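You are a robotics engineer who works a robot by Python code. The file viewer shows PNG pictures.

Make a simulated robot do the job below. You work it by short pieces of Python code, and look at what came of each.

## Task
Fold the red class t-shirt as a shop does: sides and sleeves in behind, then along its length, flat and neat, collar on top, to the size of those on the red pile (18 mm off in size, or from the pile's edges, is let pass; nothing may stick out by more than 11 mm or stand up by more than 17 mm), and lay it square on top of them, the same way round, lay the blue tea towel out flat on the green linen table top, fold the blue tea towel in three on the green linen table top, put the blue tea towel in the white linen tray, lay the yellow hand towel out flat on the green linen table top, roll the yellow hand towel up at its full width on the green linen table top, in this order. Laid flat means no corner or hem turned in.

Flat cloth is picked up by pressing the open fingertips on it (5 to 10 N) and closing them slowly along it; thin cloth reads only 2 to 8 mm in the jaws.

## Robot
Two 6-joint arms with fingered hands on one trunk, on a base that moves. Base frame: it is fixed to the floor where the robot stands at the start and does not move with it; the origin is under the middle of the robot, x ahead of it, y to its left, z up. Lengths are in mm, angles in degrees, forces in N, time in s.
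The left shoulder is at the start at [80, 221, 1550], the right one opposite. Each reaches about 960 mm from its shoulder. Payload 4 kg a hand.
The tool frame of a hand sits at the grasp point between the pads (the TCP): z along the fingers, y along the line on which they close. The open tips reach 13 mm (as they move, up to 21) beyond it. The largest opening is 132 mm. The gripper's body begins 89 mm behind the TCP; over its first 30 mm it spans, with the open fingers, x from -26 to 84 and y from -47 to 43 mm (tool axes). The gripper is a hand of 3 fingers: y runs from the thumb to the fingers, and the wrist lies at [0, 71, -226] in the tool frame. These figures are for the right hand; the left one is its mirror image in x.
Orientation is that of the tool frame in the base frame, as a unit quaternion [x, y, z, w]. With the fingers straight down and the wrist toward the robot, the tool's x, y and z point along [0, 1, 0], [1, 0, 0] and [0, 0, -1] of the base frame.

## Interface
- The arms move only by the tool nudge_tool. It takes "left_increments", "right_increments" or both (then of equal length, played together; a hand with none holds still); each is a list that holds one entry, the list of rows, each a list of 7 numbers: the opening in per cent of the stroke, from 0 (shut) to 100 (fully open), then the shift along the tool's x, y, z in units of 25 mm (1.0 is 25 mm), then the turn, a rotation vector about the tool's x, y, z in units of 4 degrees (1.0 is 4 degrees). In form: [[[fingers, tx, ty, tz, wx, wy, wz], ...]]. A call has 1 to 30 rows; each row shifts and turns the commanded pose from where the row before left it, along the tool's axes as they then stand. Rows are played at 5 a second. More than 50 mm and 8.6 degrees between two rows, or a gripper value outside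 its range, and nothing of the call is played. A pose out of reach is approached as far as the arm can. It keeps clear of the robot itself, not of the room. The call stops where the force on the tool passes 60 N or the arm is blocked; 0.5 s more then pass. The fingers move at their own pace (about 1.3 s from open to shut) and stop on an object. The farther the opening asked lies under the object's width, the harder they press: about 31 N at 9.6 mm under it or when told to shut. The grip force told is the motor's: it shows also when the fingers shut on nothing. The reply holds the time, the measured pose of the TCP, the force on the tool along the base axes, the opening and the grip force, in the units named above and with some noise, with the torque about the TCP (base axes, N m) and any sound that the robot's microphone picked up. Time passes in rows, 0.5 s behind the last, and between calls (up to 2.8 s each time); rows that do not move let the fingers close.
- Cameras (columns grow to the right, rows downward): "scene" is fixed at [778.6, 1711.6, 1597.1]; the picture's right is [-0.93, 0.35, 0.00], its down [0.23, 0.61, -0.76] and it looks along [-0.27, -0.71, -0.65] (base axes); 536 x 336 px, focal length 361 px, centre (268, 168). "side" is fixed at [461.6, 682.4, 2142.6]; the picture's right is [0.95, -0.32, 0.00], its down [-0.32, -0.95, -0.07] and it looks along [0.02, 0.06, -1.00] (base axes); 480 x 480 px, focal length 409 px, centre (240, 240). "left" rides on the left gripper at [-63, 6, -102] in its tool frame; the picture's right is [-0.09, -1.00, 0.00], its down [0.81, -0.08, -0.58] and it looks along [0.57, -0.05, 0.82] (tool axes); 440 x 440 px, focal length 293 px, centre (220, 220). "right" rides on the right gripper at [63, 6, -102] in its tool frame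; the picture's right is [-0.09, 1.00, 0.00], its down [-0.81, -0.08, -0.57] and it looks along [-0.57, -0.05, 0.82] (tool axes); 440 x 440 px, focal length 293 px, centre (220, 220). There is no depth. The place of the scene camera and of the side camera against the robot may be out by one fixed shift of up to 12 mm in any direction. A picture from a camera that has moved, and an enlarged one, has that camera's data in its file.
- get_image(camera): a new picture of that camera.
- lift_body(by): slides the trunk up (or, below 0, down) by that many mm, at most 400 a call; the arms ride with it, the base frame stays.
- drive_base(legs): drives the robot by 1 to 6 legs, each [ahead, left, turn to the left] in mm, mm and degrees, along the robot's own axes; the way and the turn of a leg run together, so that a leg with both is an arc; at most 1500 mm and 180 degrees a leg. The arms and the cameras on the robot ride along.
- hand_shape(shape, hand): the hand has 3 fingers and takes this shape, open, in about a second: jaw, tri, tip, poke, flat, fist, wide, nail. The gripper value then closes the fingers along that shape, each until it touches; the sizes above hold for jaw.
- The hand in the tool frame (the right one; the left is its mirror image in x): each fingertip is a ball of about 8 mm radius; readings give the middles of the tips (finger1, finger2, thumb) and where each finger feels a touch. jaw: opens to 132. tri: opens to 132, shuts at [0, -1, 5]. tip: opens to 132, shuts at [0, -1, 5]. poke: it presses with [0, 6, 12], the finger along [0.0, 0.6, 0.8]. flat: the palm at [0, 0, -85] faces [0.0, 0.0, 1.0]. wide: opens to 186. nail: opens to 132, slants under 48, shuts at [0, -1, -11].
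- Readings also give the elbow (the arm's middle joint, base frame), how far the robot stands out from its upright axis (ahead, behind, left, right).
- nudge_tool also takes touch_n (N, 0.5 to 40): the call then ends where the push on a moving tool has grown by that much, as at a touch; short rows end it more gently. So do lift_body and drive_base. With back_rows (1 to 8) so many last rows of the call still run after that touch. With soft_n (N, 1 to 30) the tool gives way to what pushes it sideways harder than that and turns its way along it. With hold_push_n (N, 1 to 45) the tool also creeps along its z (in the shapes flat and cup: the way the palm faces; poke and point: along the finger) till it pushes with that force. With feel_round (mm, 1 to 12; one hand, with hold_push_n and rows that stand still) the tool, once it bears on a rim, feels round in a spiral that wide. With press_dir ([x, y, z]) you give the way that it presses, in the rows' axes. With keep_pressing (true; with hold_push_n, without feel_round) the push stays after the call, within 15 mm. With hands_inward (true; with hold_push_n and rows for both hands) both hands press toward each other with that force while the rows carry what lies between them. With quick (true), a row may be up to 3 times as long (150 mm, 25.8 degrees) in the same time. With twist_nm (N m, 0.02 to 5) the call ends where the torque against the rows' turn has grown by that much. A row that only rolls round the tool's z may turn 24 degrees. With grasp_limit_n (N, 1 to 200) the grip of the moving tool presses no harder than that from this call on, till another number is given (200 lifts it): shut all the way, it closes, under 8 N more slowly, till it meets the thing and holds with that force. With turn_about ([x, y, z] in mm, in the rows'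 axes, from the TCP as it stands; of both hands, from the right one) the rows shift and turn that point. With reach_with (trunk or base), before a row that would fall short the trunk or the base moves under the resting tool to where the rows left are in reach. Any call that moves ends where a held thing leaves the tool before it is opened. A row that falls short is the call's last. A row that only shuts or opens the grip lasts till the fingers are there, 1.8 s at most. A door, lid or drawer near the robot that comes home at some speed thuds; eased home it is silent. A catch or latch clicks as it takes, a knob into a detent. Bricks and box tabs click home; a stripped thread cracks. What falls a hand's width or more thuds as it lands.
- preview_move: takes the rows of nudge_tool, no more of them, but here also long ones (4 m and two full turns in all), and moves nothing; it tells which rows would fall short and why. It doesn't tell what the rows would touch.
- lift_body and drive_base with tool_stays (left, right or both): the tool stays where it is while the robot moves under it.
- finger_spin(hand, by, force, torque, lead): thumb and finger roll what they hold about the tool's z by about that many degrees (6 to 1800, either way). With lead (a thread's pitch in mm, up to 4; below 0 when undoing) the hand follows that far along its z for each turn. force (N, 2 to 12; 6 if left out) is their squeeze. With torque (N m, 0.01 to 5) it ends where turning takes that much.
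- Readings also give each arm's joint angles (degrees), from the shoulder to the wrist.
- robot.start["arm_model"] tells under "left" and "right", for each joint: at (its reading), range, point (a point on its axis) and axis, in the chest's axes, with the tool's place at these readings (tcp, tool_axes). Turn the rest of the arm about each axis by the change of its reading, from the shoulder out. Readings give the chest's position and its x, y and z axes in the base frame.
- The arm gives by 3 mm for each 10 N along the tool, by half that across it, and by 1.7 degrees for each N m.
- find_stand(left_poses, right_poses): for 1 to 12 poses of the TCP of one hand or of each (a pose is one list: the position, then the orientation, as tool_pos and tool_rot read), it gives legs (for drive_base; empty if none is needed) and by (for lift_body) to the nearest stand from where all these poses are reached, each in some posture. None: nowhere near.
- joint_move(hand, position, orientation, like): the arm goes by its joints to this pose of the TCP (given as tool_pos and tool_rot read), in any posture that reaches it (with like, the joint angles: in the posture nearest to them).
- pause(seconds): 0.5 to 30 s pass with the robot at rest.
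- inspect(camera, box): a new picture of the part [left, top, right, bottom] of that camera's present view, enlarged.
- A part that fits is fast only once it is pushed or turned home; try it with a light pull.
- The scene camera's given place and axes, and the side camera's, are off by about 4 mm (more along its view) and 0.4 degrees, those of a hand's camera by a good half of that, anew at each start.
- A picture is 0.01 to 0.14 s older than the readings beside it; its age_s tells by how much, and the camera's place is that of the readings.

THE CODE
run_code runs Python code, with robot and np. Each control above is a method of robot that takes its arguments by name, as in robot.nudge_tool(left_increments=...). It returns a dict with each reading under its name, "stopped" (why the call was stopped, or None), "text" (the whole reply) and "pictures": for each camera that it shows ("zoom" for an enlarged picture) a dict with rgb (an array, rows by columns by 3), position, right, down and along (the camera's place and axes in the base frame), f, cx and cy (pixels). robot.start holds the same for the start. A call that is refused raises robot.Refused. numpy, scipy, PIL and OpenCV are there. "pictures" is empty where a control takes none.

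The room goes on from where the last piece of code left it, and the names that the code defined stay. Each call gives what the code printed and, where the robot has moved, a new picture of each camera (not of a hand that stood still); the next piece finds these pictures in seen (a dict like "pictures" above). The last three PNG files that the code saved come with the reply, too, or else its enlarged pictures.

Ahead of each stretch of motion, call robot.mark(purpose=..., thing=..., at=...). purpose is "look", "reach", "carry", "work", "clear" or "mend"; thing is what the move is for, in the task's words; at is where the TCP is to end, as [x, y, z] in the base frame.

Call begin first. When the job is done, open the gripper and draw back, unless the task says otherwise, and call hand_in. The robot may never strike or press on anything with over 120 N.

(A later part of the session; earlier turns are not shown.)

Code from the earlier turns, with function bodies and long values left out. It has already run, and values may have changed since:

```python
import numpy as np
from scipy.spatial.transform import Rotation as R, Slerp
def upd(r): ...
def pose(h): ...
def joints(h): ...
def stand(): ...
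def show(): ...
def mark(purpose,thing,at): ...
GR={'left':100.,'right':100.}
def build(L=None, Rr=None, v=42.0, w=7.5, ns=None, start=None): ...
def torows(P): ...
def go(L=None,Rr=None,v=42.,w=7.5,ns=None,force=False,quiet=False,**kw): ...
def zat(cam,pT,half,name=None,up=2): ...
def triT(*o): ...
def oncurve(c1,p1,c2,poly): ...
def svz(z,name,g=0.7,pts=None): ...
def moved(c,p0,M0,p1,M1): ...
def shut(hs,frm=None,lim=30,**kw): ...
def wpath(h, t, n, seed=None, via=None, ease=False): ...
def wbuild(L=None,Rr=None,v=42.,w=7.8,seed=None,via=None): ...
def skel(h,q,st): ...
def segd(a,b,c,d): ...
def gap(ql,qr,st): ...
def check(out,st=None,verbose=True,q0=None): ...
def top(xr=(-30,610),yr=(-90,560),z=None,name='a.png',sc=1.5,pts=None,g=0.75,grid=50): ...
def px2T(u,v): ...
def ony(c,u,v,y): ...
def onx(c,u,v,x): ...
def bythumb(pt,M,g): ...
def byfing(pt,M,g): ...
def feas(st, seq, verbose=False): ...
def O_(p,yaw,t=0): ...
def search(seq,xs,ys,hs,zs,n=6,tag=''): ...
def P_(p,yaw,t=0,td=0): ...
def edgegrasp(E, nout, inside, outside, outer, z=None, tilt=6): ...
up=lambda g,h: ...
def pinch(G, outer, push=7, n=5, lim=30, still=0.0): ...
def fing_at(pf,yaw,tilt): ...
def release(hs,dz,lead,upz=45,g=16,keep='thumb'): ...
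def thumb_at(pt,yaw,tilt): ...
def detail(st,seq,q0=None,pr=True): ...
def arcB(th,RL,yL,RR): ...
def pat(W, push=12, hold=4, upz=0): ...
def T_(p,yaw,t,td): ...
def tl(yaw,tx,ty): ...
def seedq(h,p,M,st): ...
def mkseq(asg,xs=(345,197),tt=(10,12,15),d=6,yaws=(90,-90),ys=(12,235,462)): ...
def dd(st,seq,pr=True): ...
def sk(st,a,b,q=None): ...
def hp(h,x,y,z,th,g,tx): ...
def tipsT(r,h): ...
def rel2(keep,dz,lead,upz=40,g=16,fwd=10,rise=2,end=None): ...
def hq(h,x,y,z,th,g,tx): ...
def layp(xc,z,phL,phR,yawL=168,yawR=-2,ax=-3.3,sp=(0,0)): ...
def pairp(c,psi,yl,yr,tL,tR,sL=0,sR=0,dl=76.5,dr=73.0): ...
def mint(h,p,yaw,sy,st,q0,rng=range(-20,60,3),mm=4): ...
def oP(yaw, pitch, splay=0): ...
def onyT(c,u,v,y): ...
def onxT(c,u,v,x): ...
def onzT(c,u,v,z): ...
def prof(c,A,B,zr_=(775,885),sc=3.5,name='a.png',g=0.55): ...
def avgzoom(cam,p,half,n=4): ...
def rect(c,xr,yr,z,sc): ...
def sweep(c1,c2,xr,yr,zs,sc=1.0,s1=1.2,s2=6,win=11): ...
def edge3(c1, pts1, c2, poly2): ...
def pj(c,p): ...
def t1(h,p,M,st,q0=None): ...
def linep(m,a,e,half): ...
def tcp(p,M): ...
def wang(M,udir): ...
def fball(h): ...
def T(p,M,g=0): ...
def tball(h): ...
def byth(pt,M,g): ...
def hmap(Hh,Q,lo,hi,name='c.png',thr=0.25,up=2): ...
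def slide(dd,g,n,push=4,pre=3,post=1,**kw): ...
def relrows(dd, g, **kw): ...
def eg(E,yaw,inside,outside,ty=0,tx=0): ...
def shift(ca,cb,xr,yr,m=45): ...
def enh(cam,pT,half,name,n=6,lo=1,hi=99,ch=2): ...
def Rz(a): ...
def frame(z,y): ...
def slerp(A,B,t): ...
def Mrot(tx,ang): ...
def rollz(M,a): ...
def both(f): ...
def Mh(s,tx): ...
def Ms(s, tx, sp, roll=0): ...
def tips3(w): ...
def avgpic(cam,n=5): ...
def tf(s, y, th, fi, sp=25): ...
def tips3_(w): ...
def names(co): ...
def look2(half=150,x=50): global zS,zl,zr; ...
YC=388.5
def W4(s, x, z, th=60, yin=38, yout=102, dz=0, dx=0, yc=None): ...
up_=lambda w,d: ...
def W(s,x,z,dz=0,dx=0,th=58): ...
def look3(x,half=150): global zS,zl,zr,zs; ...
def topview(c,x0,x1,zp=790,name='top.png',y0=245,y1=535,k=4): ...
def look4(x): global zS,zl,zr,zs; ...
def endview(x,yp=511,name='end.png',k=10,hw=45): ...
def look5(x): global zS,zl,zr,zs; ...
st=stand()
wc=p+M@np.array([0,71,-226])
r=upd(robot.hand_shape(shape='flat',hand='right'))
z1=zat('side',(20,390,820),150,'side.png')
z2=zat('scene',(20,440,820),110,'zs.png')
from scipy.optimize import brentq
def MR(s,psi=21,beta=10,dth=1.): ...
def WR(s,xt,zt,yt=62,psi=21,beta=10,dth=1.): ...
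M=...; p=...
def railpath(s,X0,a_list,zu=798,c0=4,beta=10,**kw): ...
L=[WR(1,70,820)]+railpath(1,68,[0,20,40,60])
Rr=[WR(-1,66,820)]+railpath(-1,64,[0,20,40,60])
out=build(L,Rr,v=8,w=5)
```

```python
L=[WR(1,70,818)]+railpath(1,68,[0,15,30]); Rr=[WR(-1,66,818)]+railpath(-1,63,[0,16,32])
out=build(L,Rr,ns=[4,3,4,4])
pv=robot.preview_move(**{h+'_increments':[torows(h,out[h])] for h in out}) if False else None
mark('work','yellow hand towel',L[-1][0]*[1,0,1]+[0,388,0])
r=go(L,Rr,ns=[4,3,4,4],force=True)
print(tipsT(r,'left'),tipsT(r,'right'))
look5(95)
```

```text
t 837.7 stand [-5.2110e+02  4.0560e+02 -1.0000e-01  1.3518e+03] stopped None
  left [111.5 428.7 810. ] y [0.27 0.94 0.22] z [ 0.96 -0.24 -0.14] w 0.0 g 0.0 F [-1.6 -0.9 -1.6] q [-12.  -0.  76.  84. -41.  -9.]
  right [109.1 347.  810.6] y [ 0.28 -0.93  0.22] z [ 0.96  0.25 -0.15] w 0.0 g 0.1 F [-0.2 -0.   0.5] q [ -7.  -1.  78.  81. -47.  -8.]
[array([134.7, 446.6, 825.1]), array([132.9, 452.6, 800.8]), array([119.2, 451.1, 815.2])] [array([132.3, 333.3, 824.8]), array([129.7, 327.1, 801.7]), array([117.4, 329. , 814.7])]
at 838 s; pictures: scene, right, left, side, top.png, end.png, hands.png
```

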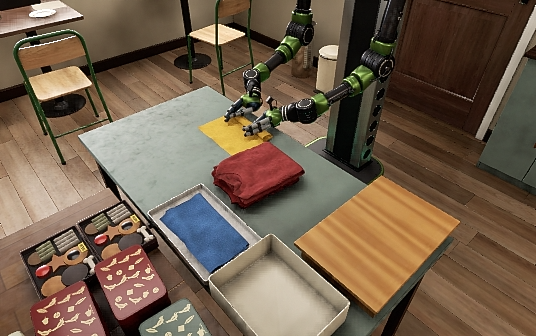

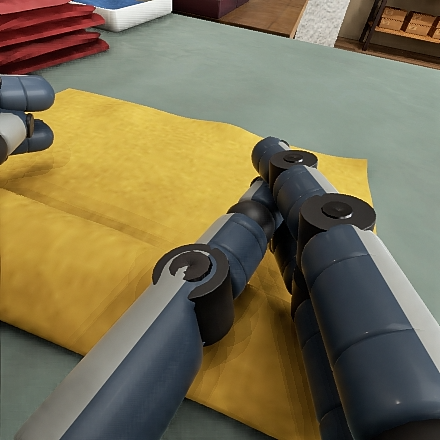

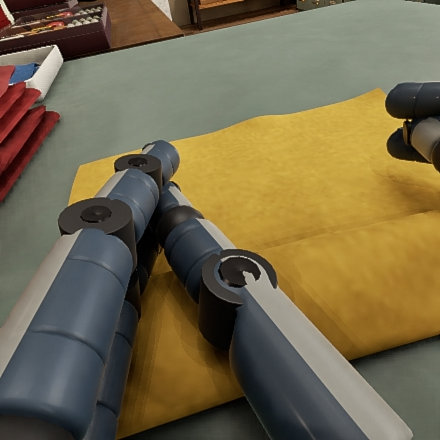

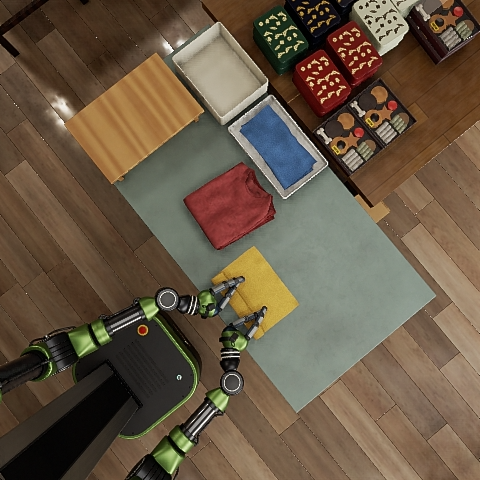

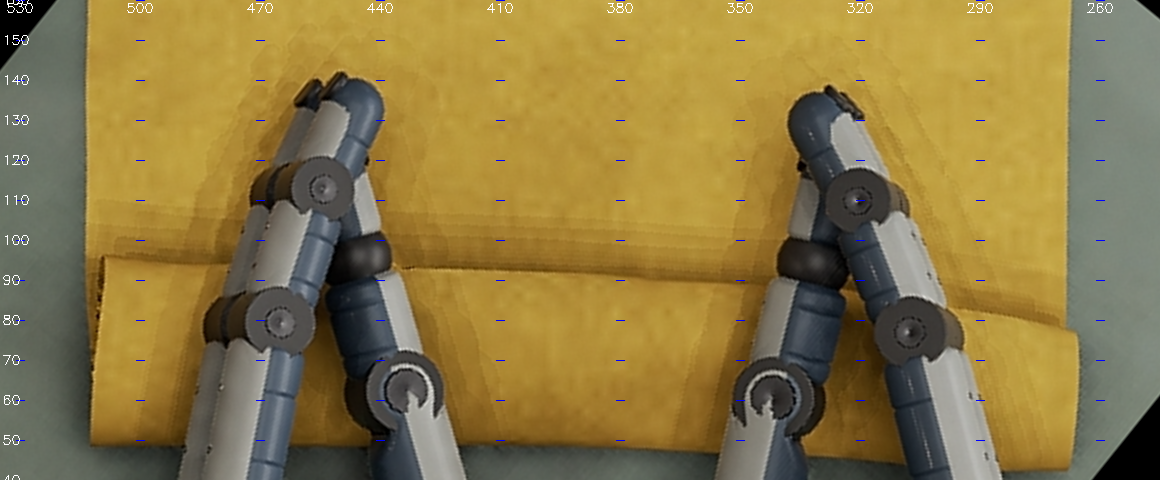

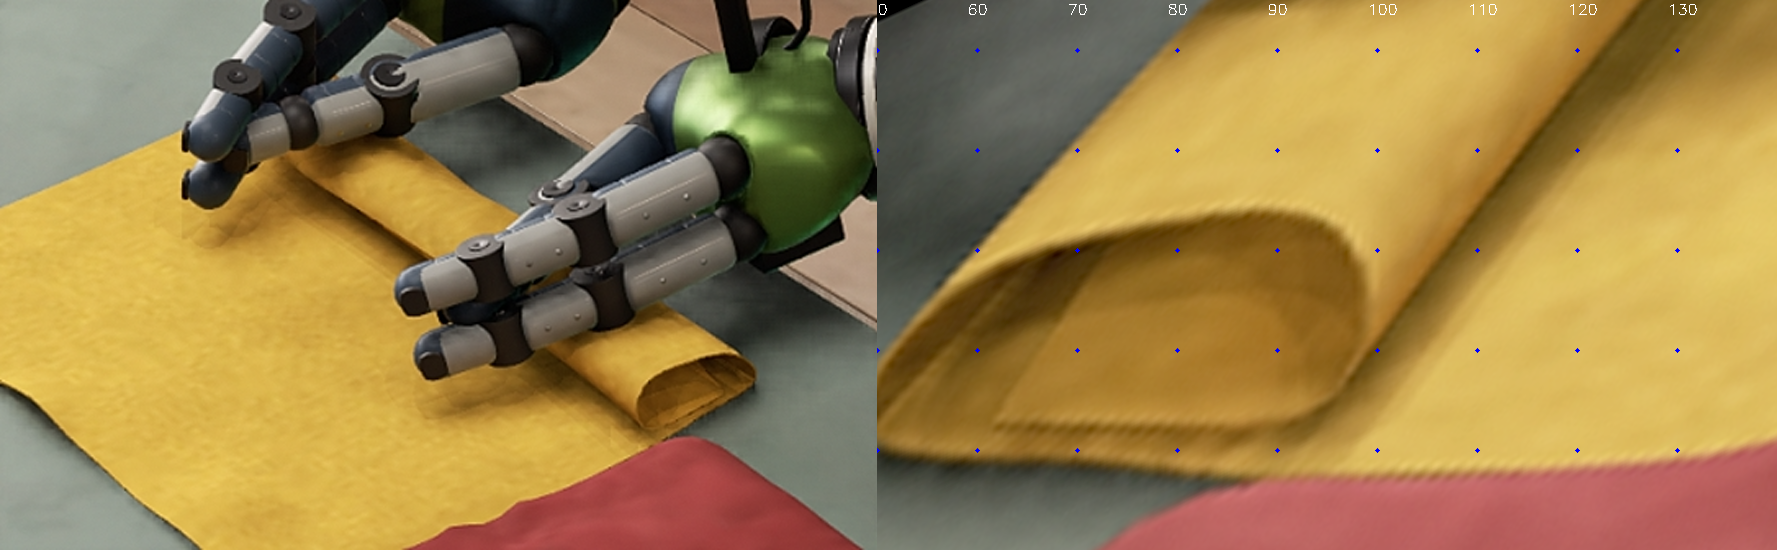

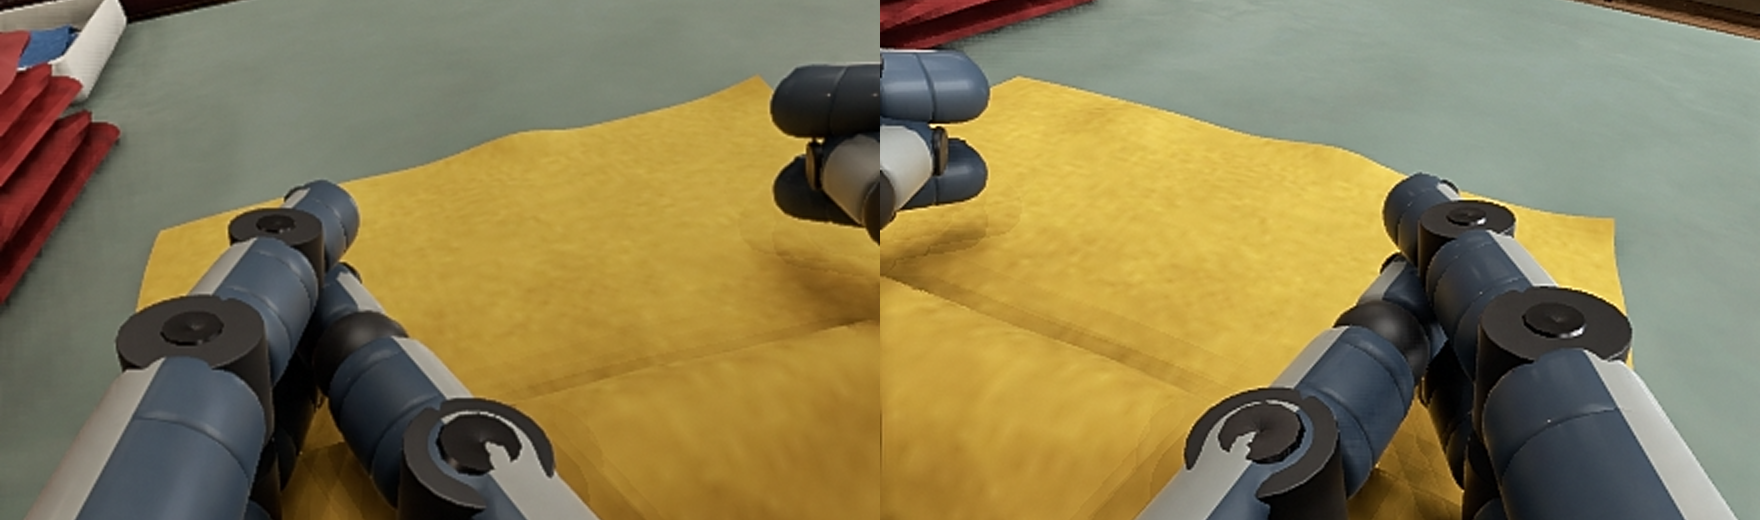

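```python
L=railpath(1,71,[0,8,17],zu=793,c0=62,beta=8); Rr=railpath(-1,67,[0,8,17],zu=793,c0=63,beta=8)
print([w_[0].round(1) for w_ in L])
mark('work','yellow hand towel',L[-1][0]*[1,0,1]+[0,388,0])
r=go(L,Rr,ns=[3,3,3],force=True)
print(tipsT(r,'left'),tipsT(r,'right'))
look5(90)
```

```text
[array([111.7, 429. , 802.2]), array([127.7, 429. , 801.3]), array([145.7, 429. , 800.3])]
t 840.1 stand [-5.211e+02  4.056e+02 -1.000e-01  1.351e+03] stopped None
  left [145.5 428.9 798.1] y [0.27 0.93 0.23] z [ 0.96 -0.25 -0.12] w 0.0 g 0.1 F [0.  0.1 0.6] q [-10.   6.  66.  89. -42. -18.]
  right [142.9 348.8 800. ] y [ 0.27 -0.94  0.23] z [ 0.96  0.25 -0.12] w 0.0 g 0.0 F [-0.4 -0.   0.4] q [ -7.   5.  68.  87. -46. -17.]
[array([168.5, 446.4, 813.9]), array([167.4, 452.5, 789.6]), array([151.4, 452.3, 804.2])] [array([165.9, 332.2, 815.1]), array([164.5, 326.8, 792.3]), array([149.4, 327. , 805.6])]
at 840 s; pictures: scene, right, left, side, top.png, end.png, hands.png
```

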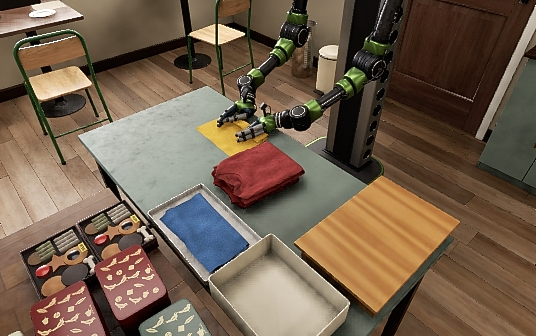

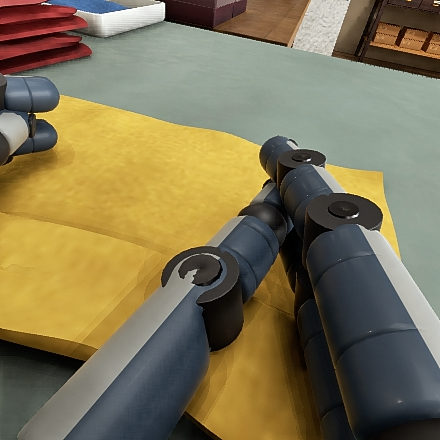

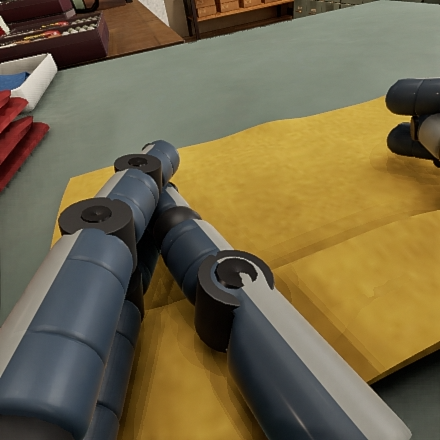

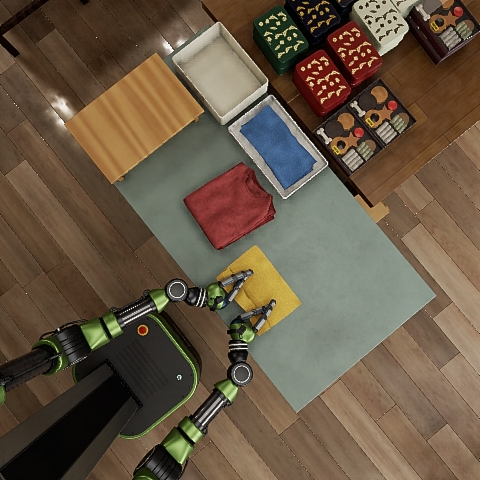

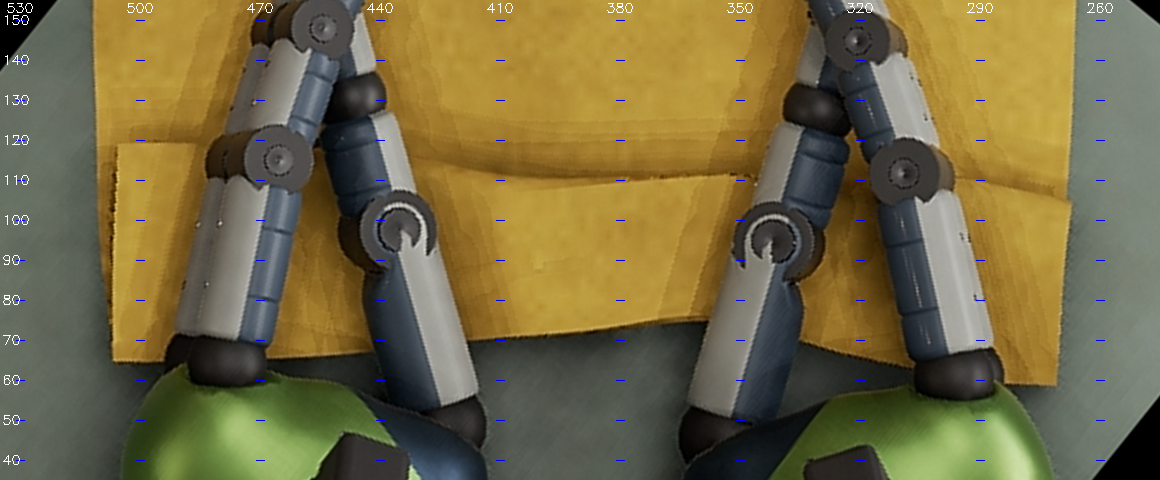

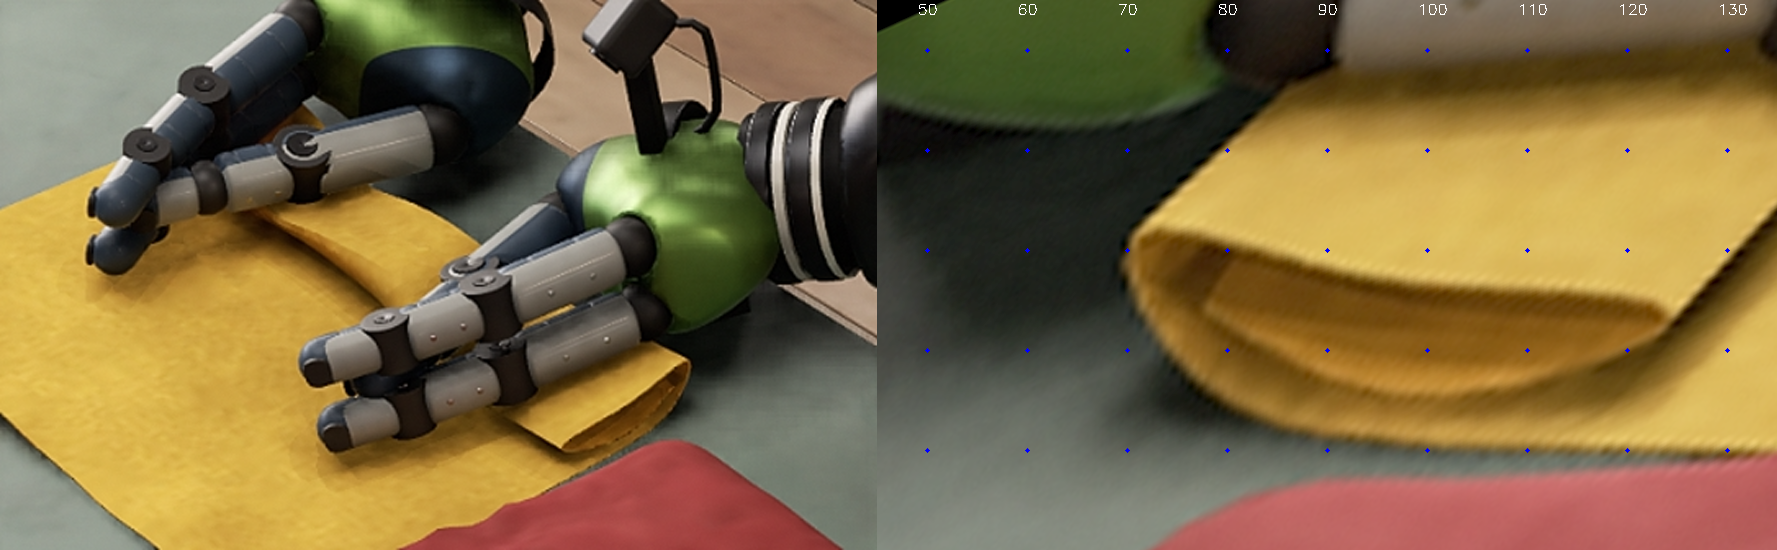

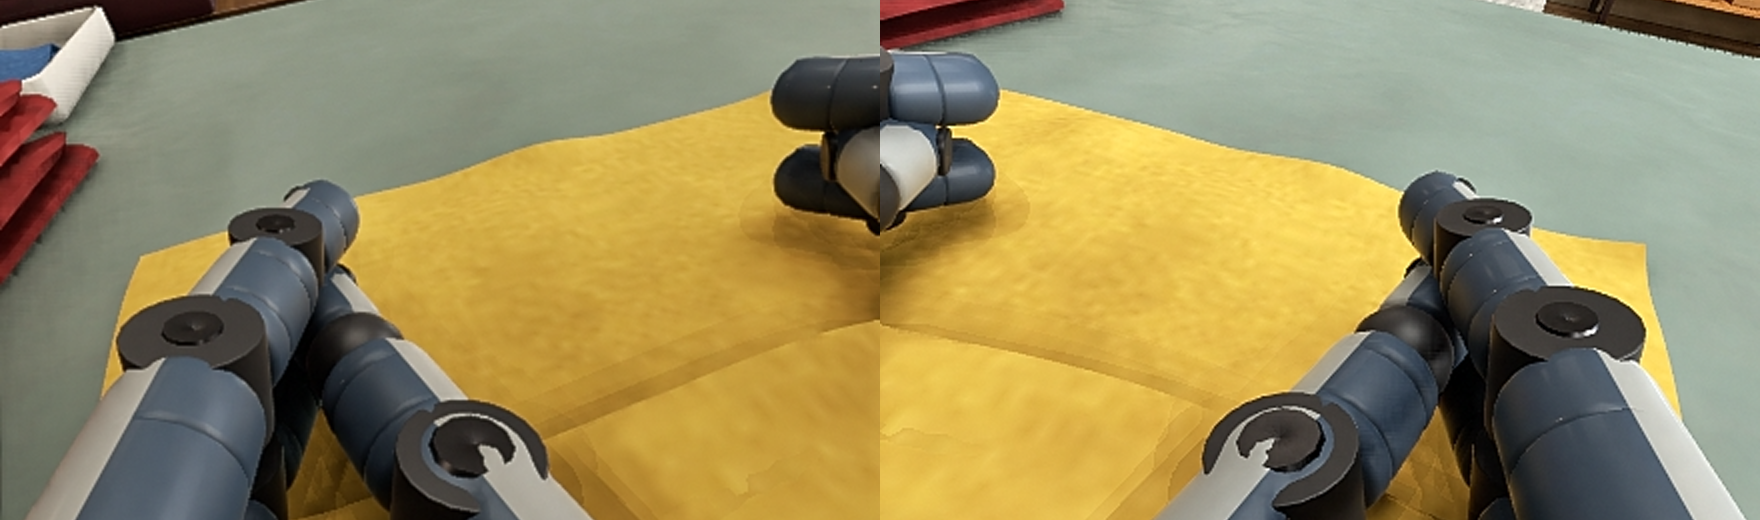

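```python
def sh(w,d,g=None): return (w[0]+np.array(d,float),w[1],w[2] if g is None else g)
L=[sh(L[-1],(0,0,22)),sh(W(1,80,852,th=45),(0,28,0),100)]; Rr=[sh(Rr[-1],(0,0,22)),sh(W(-1,80,852,th=45),(0,-28,0),100)]
mark('clear','yellow hand towel',(80,388,860))
r=go(L,Rr,ns=[2,7],force=True,quiet=True)
r=upd(robot.hand_shape(shape='jaw',hand='left')); r=upd(robot.hand_shape(shape='jaw',hand='right')); show()
look5(85)
```

```text
t 844.4 stand [-5.211e+02  4.056e+02 -1.000e-01  1.351e+03] stopped None
  left [ 80.5 489.6 858. ] y [0.13 0.98 0.14] z [ 0.71  0.01 -0.71] w 131.0 g 0.0 F [ 0.  -0.5  0. ] q [-10.  -0. 105.  35. -67.  71.]
  right [ 80.6 288.1 857.9] y [ 0.12 -0.98  0.15] z [ 0.71 -0.02 -0.7 ] w 132.2 g 0.1 F [ 0.4 -0.8  0.7] q [ -6.  -1. 106.  37. -70.  67.]
at 844 s; pictures: scene, right, left, side, top.png, end.png, hands.png
```

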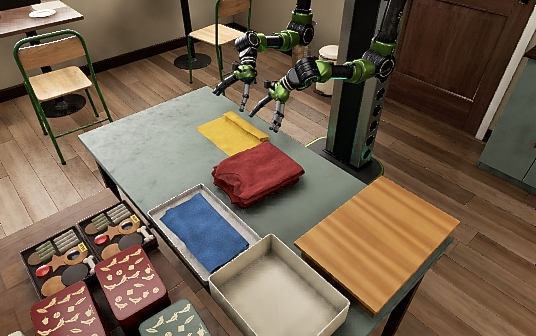

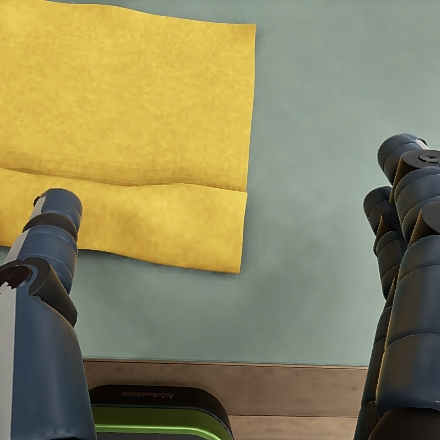

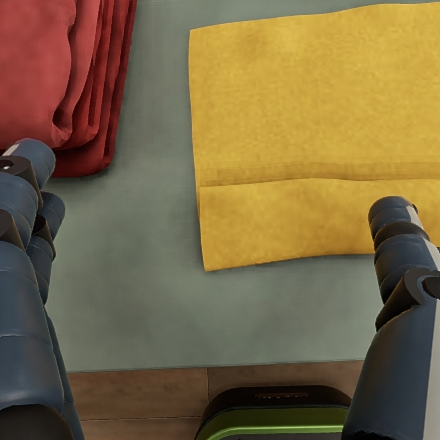

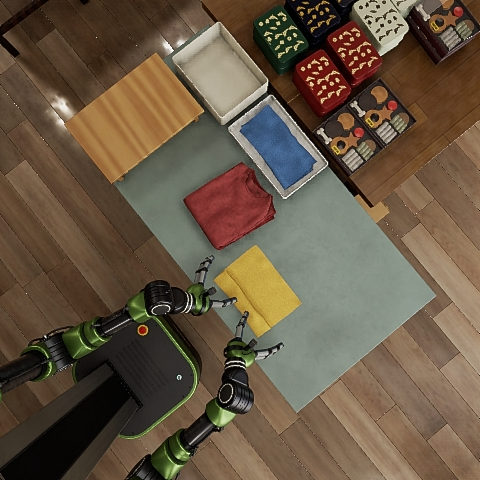

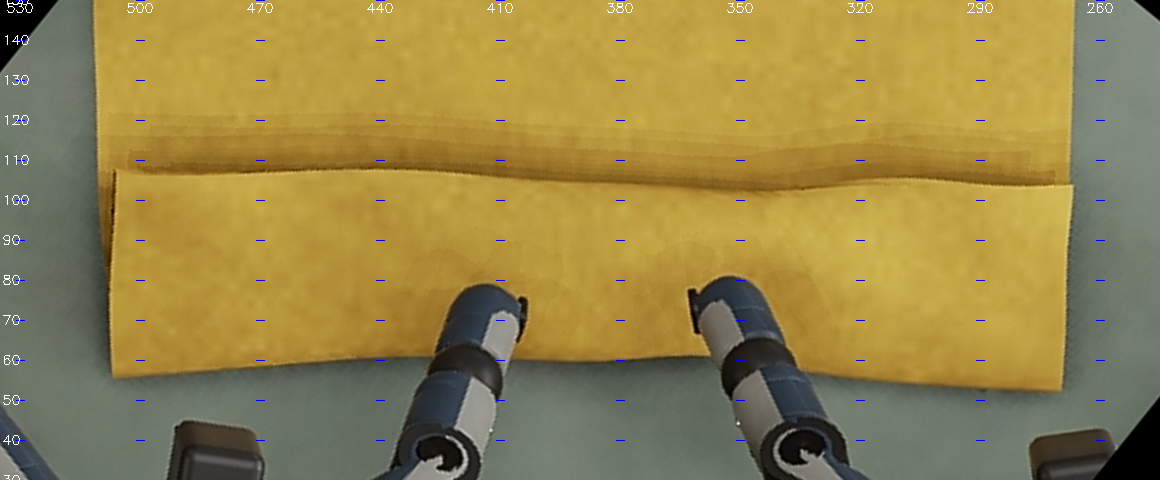

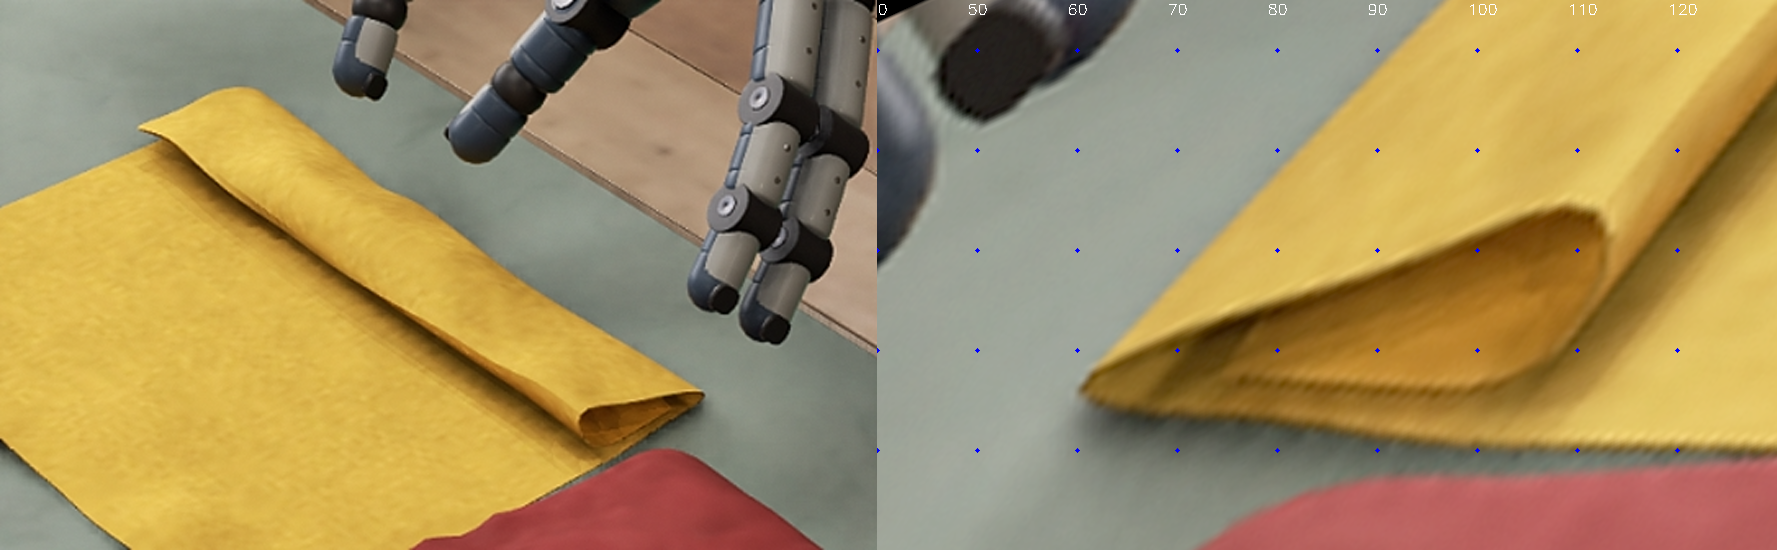

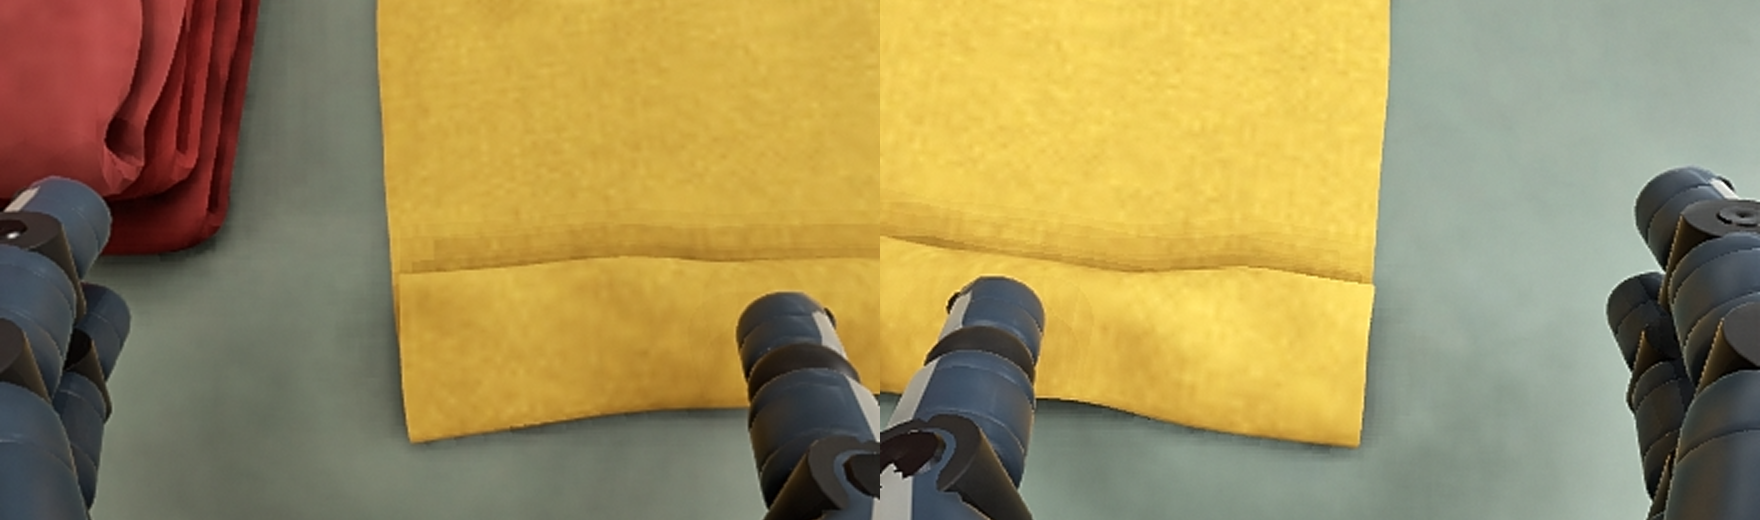

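```python
YC=389.
GR['left']=GR['right']=100
L=[sh(W(1,88,850,th=32),(0,26,0),36),W(1,120,822,th=14),W(1,121,792.5,-1.5,th=12),W(1,104,792.5,-1.5,th=12),W(1,88,792.5,-1.5,th=12)]
Rr=[sh(W(-1,88,850,th=32),(0,-26,0),36),W(-1,118,822,th=14),W(-1,119,792.5,-1.5,th=12),W(-1,101,792.5,-1.5,th=12),W(-1,84,792.5,-1.5,th=12)]
GR['left']=GR['right']=36
mark('work','yellow hand towel',(86,388,800))
r=go(L,Rr,ns=[5,4,4,4,4])
print(tipsT(r,'left'),tipsT(r,'right'))
look5(70)
```

```text
t 849.4 stand [-5.2110e+02  4.0560e+02 -1.0000e-01  1.3509e+03] stopped None
  left [ 93.6 460.2 797.2] y [0.18 0.98 0.03] z [ 0.21 -0.01 -0.98] w 45.1 g 0.1 F [0.1 0.2 0.2] q [-11.  20.  79.  38. -87.  88.]
  right [ 88.5 318.3 797.9] y [ 0.19 -0.98  0.03] z [ 0.21  0.01 -0.98] w 45.6 g 0.0 F [ 0.2  0.9 -0.3] q [ -7.  18.  80.  39. -90.  85.]
[array([111.8, 488. , 796.5]), array([ 88.9, 493.1, 790.9]), array([ 88.8, 428.9, 792.3])] [array([106.4, 289.7, 796.7]), array([ 84.2, 285.8, 791.7]), array([ 83. , 349.6, 792.6])]
at 850 s; pictures: scene, right, left, side, top.png, end.png, hands.png
```

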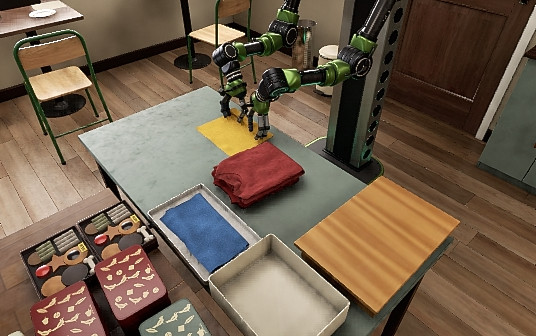

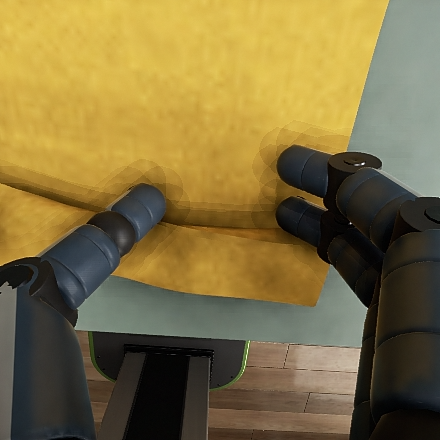

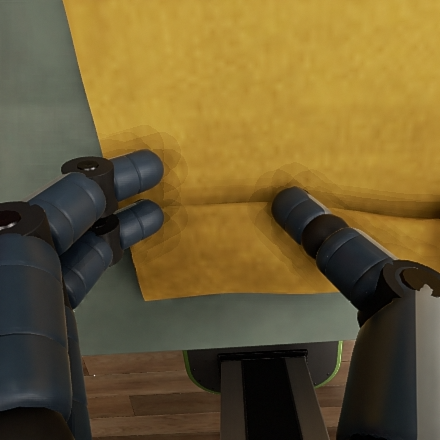

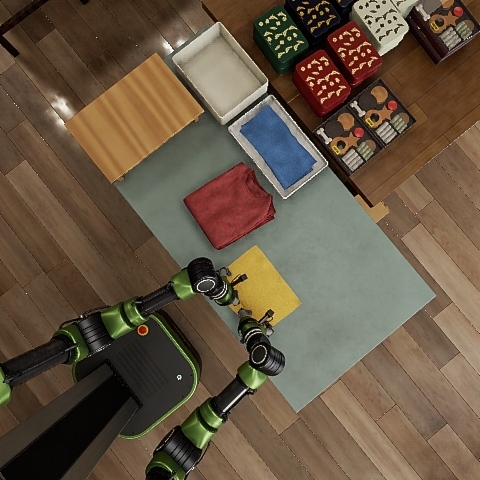

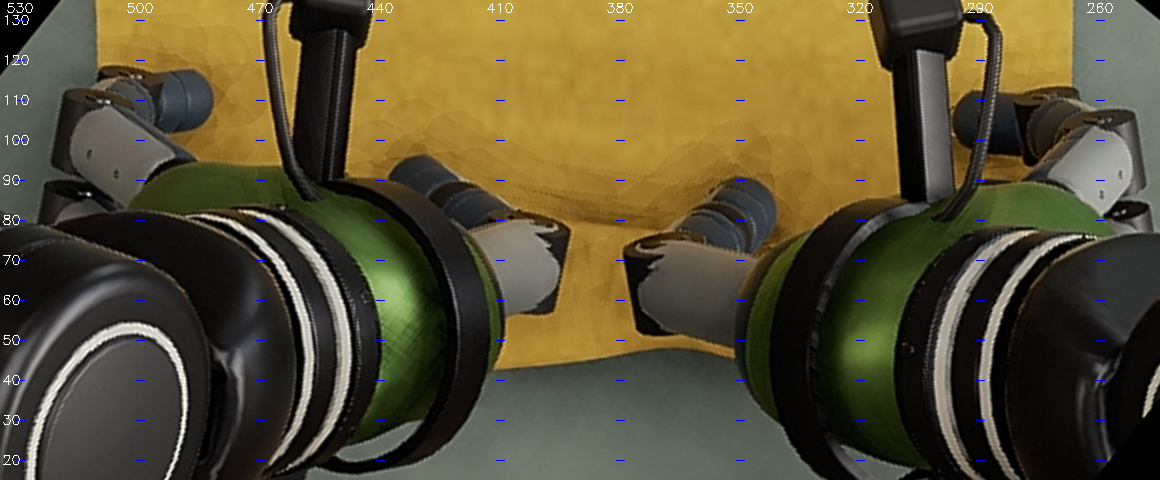

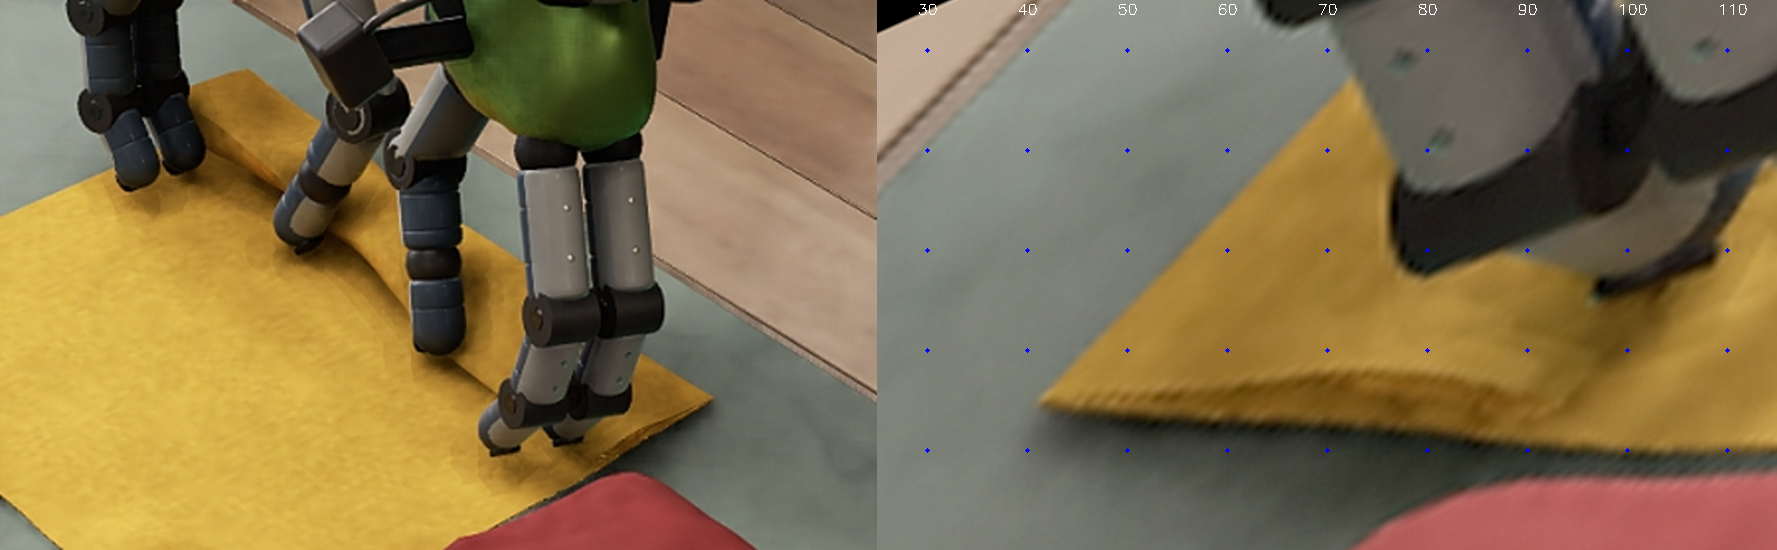

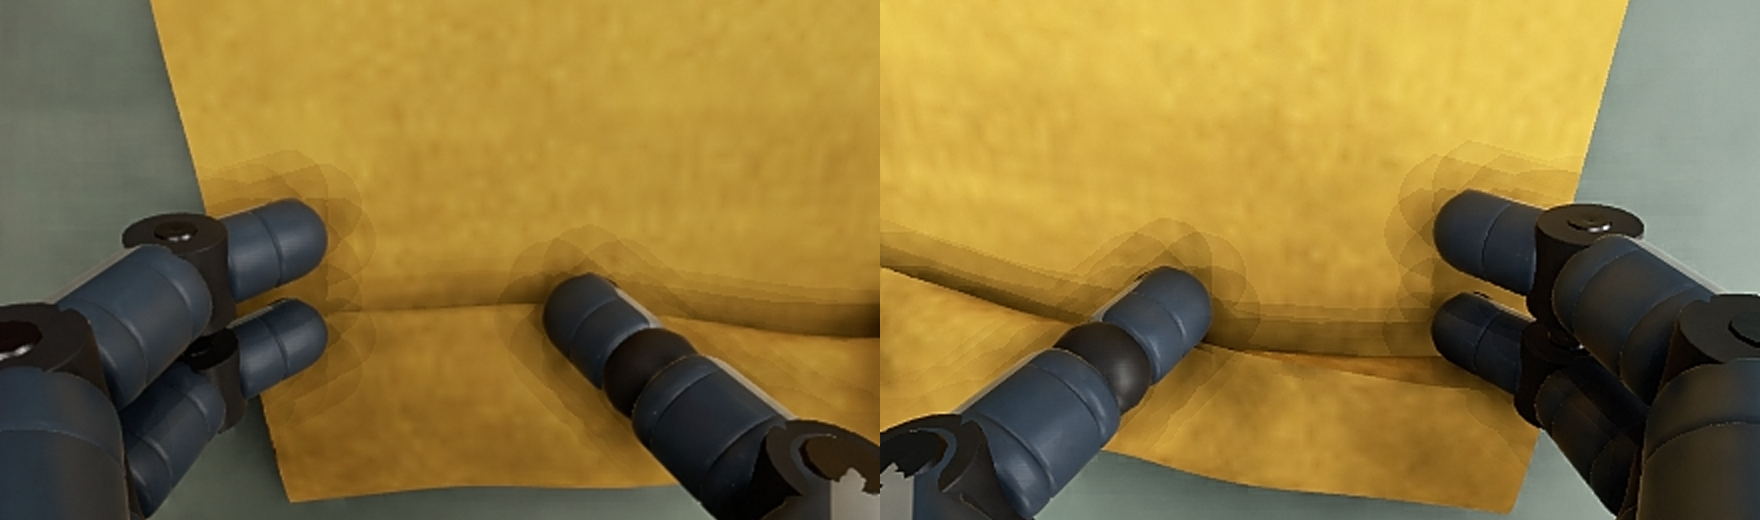

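```python
def farhem():
    c=zat('side',(200,390,780),150,'tmp.png'); im=topview(c,60,280,zp=781,name=None,k=2).astype(int)
    m=(im[...,0]-im[...,2]>70)&(im[...,0]>120)
    return [(y_,float(280-np.argmax(m[:,int((535-y_)*2)-3:int((535-y_)*2)+4].all(1))/2)) for y_ in (495,440,390,340,285)]
print(farhem())
r=relrows({'left':[(0,0,-0.5)]+[(-4,0,0)]*5,'right':[(0,0,-0.5)]+[(-2.4,0,0)]*5},{'left':GR['left'],'right':GR['right']})
print(tipsT(r,'left'),tipsT(r,'right'),farhem())
look5(60)
```

```text
[(495, 239.5), (440, 239.5), (390, 238.5), (340, 237.5), (285, 236.5)]
t 851.3 stand [-5.2110e+02  4.0560e+02 -1.0000e-01  1.3509e+03] stopped None
  left [ 74.8 458.1 798.7] y [0.18 0.98 0.03] z [ 0.21 -0.01 -0.98] w 45.1 g 0.0 F [ 0.3 -1.1  0.5] q [-11.  17.  83.  38. -88.  89.]
  right [ 78.5 317.1 797.5] y [ 0.19 -0.98  0.03] z [ 0.21  0.01 -0.98] w 45.6 g 0.0 F [-0.5 -0.2 -0.4] q [ -8.  17.  83.  39. -90.  86.]
[array([ 93. , 485.9, 798. ]), array([ 70.1, 490.9, 792.4]), array([ 70. , 426.8, 793.8])] [array([ 96.4, 288.5, 796.3]), array([ 74.2, 284.6, 791.3]), array([ 73. , 348.4, 792.2])] [(495, 237.0), (440, 238.0), (390, 237.5), (340, 236.0), (285, 235.0)]
at 851 s; pictures: scene, right, left, side, top.png, end.png, hands.png
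```

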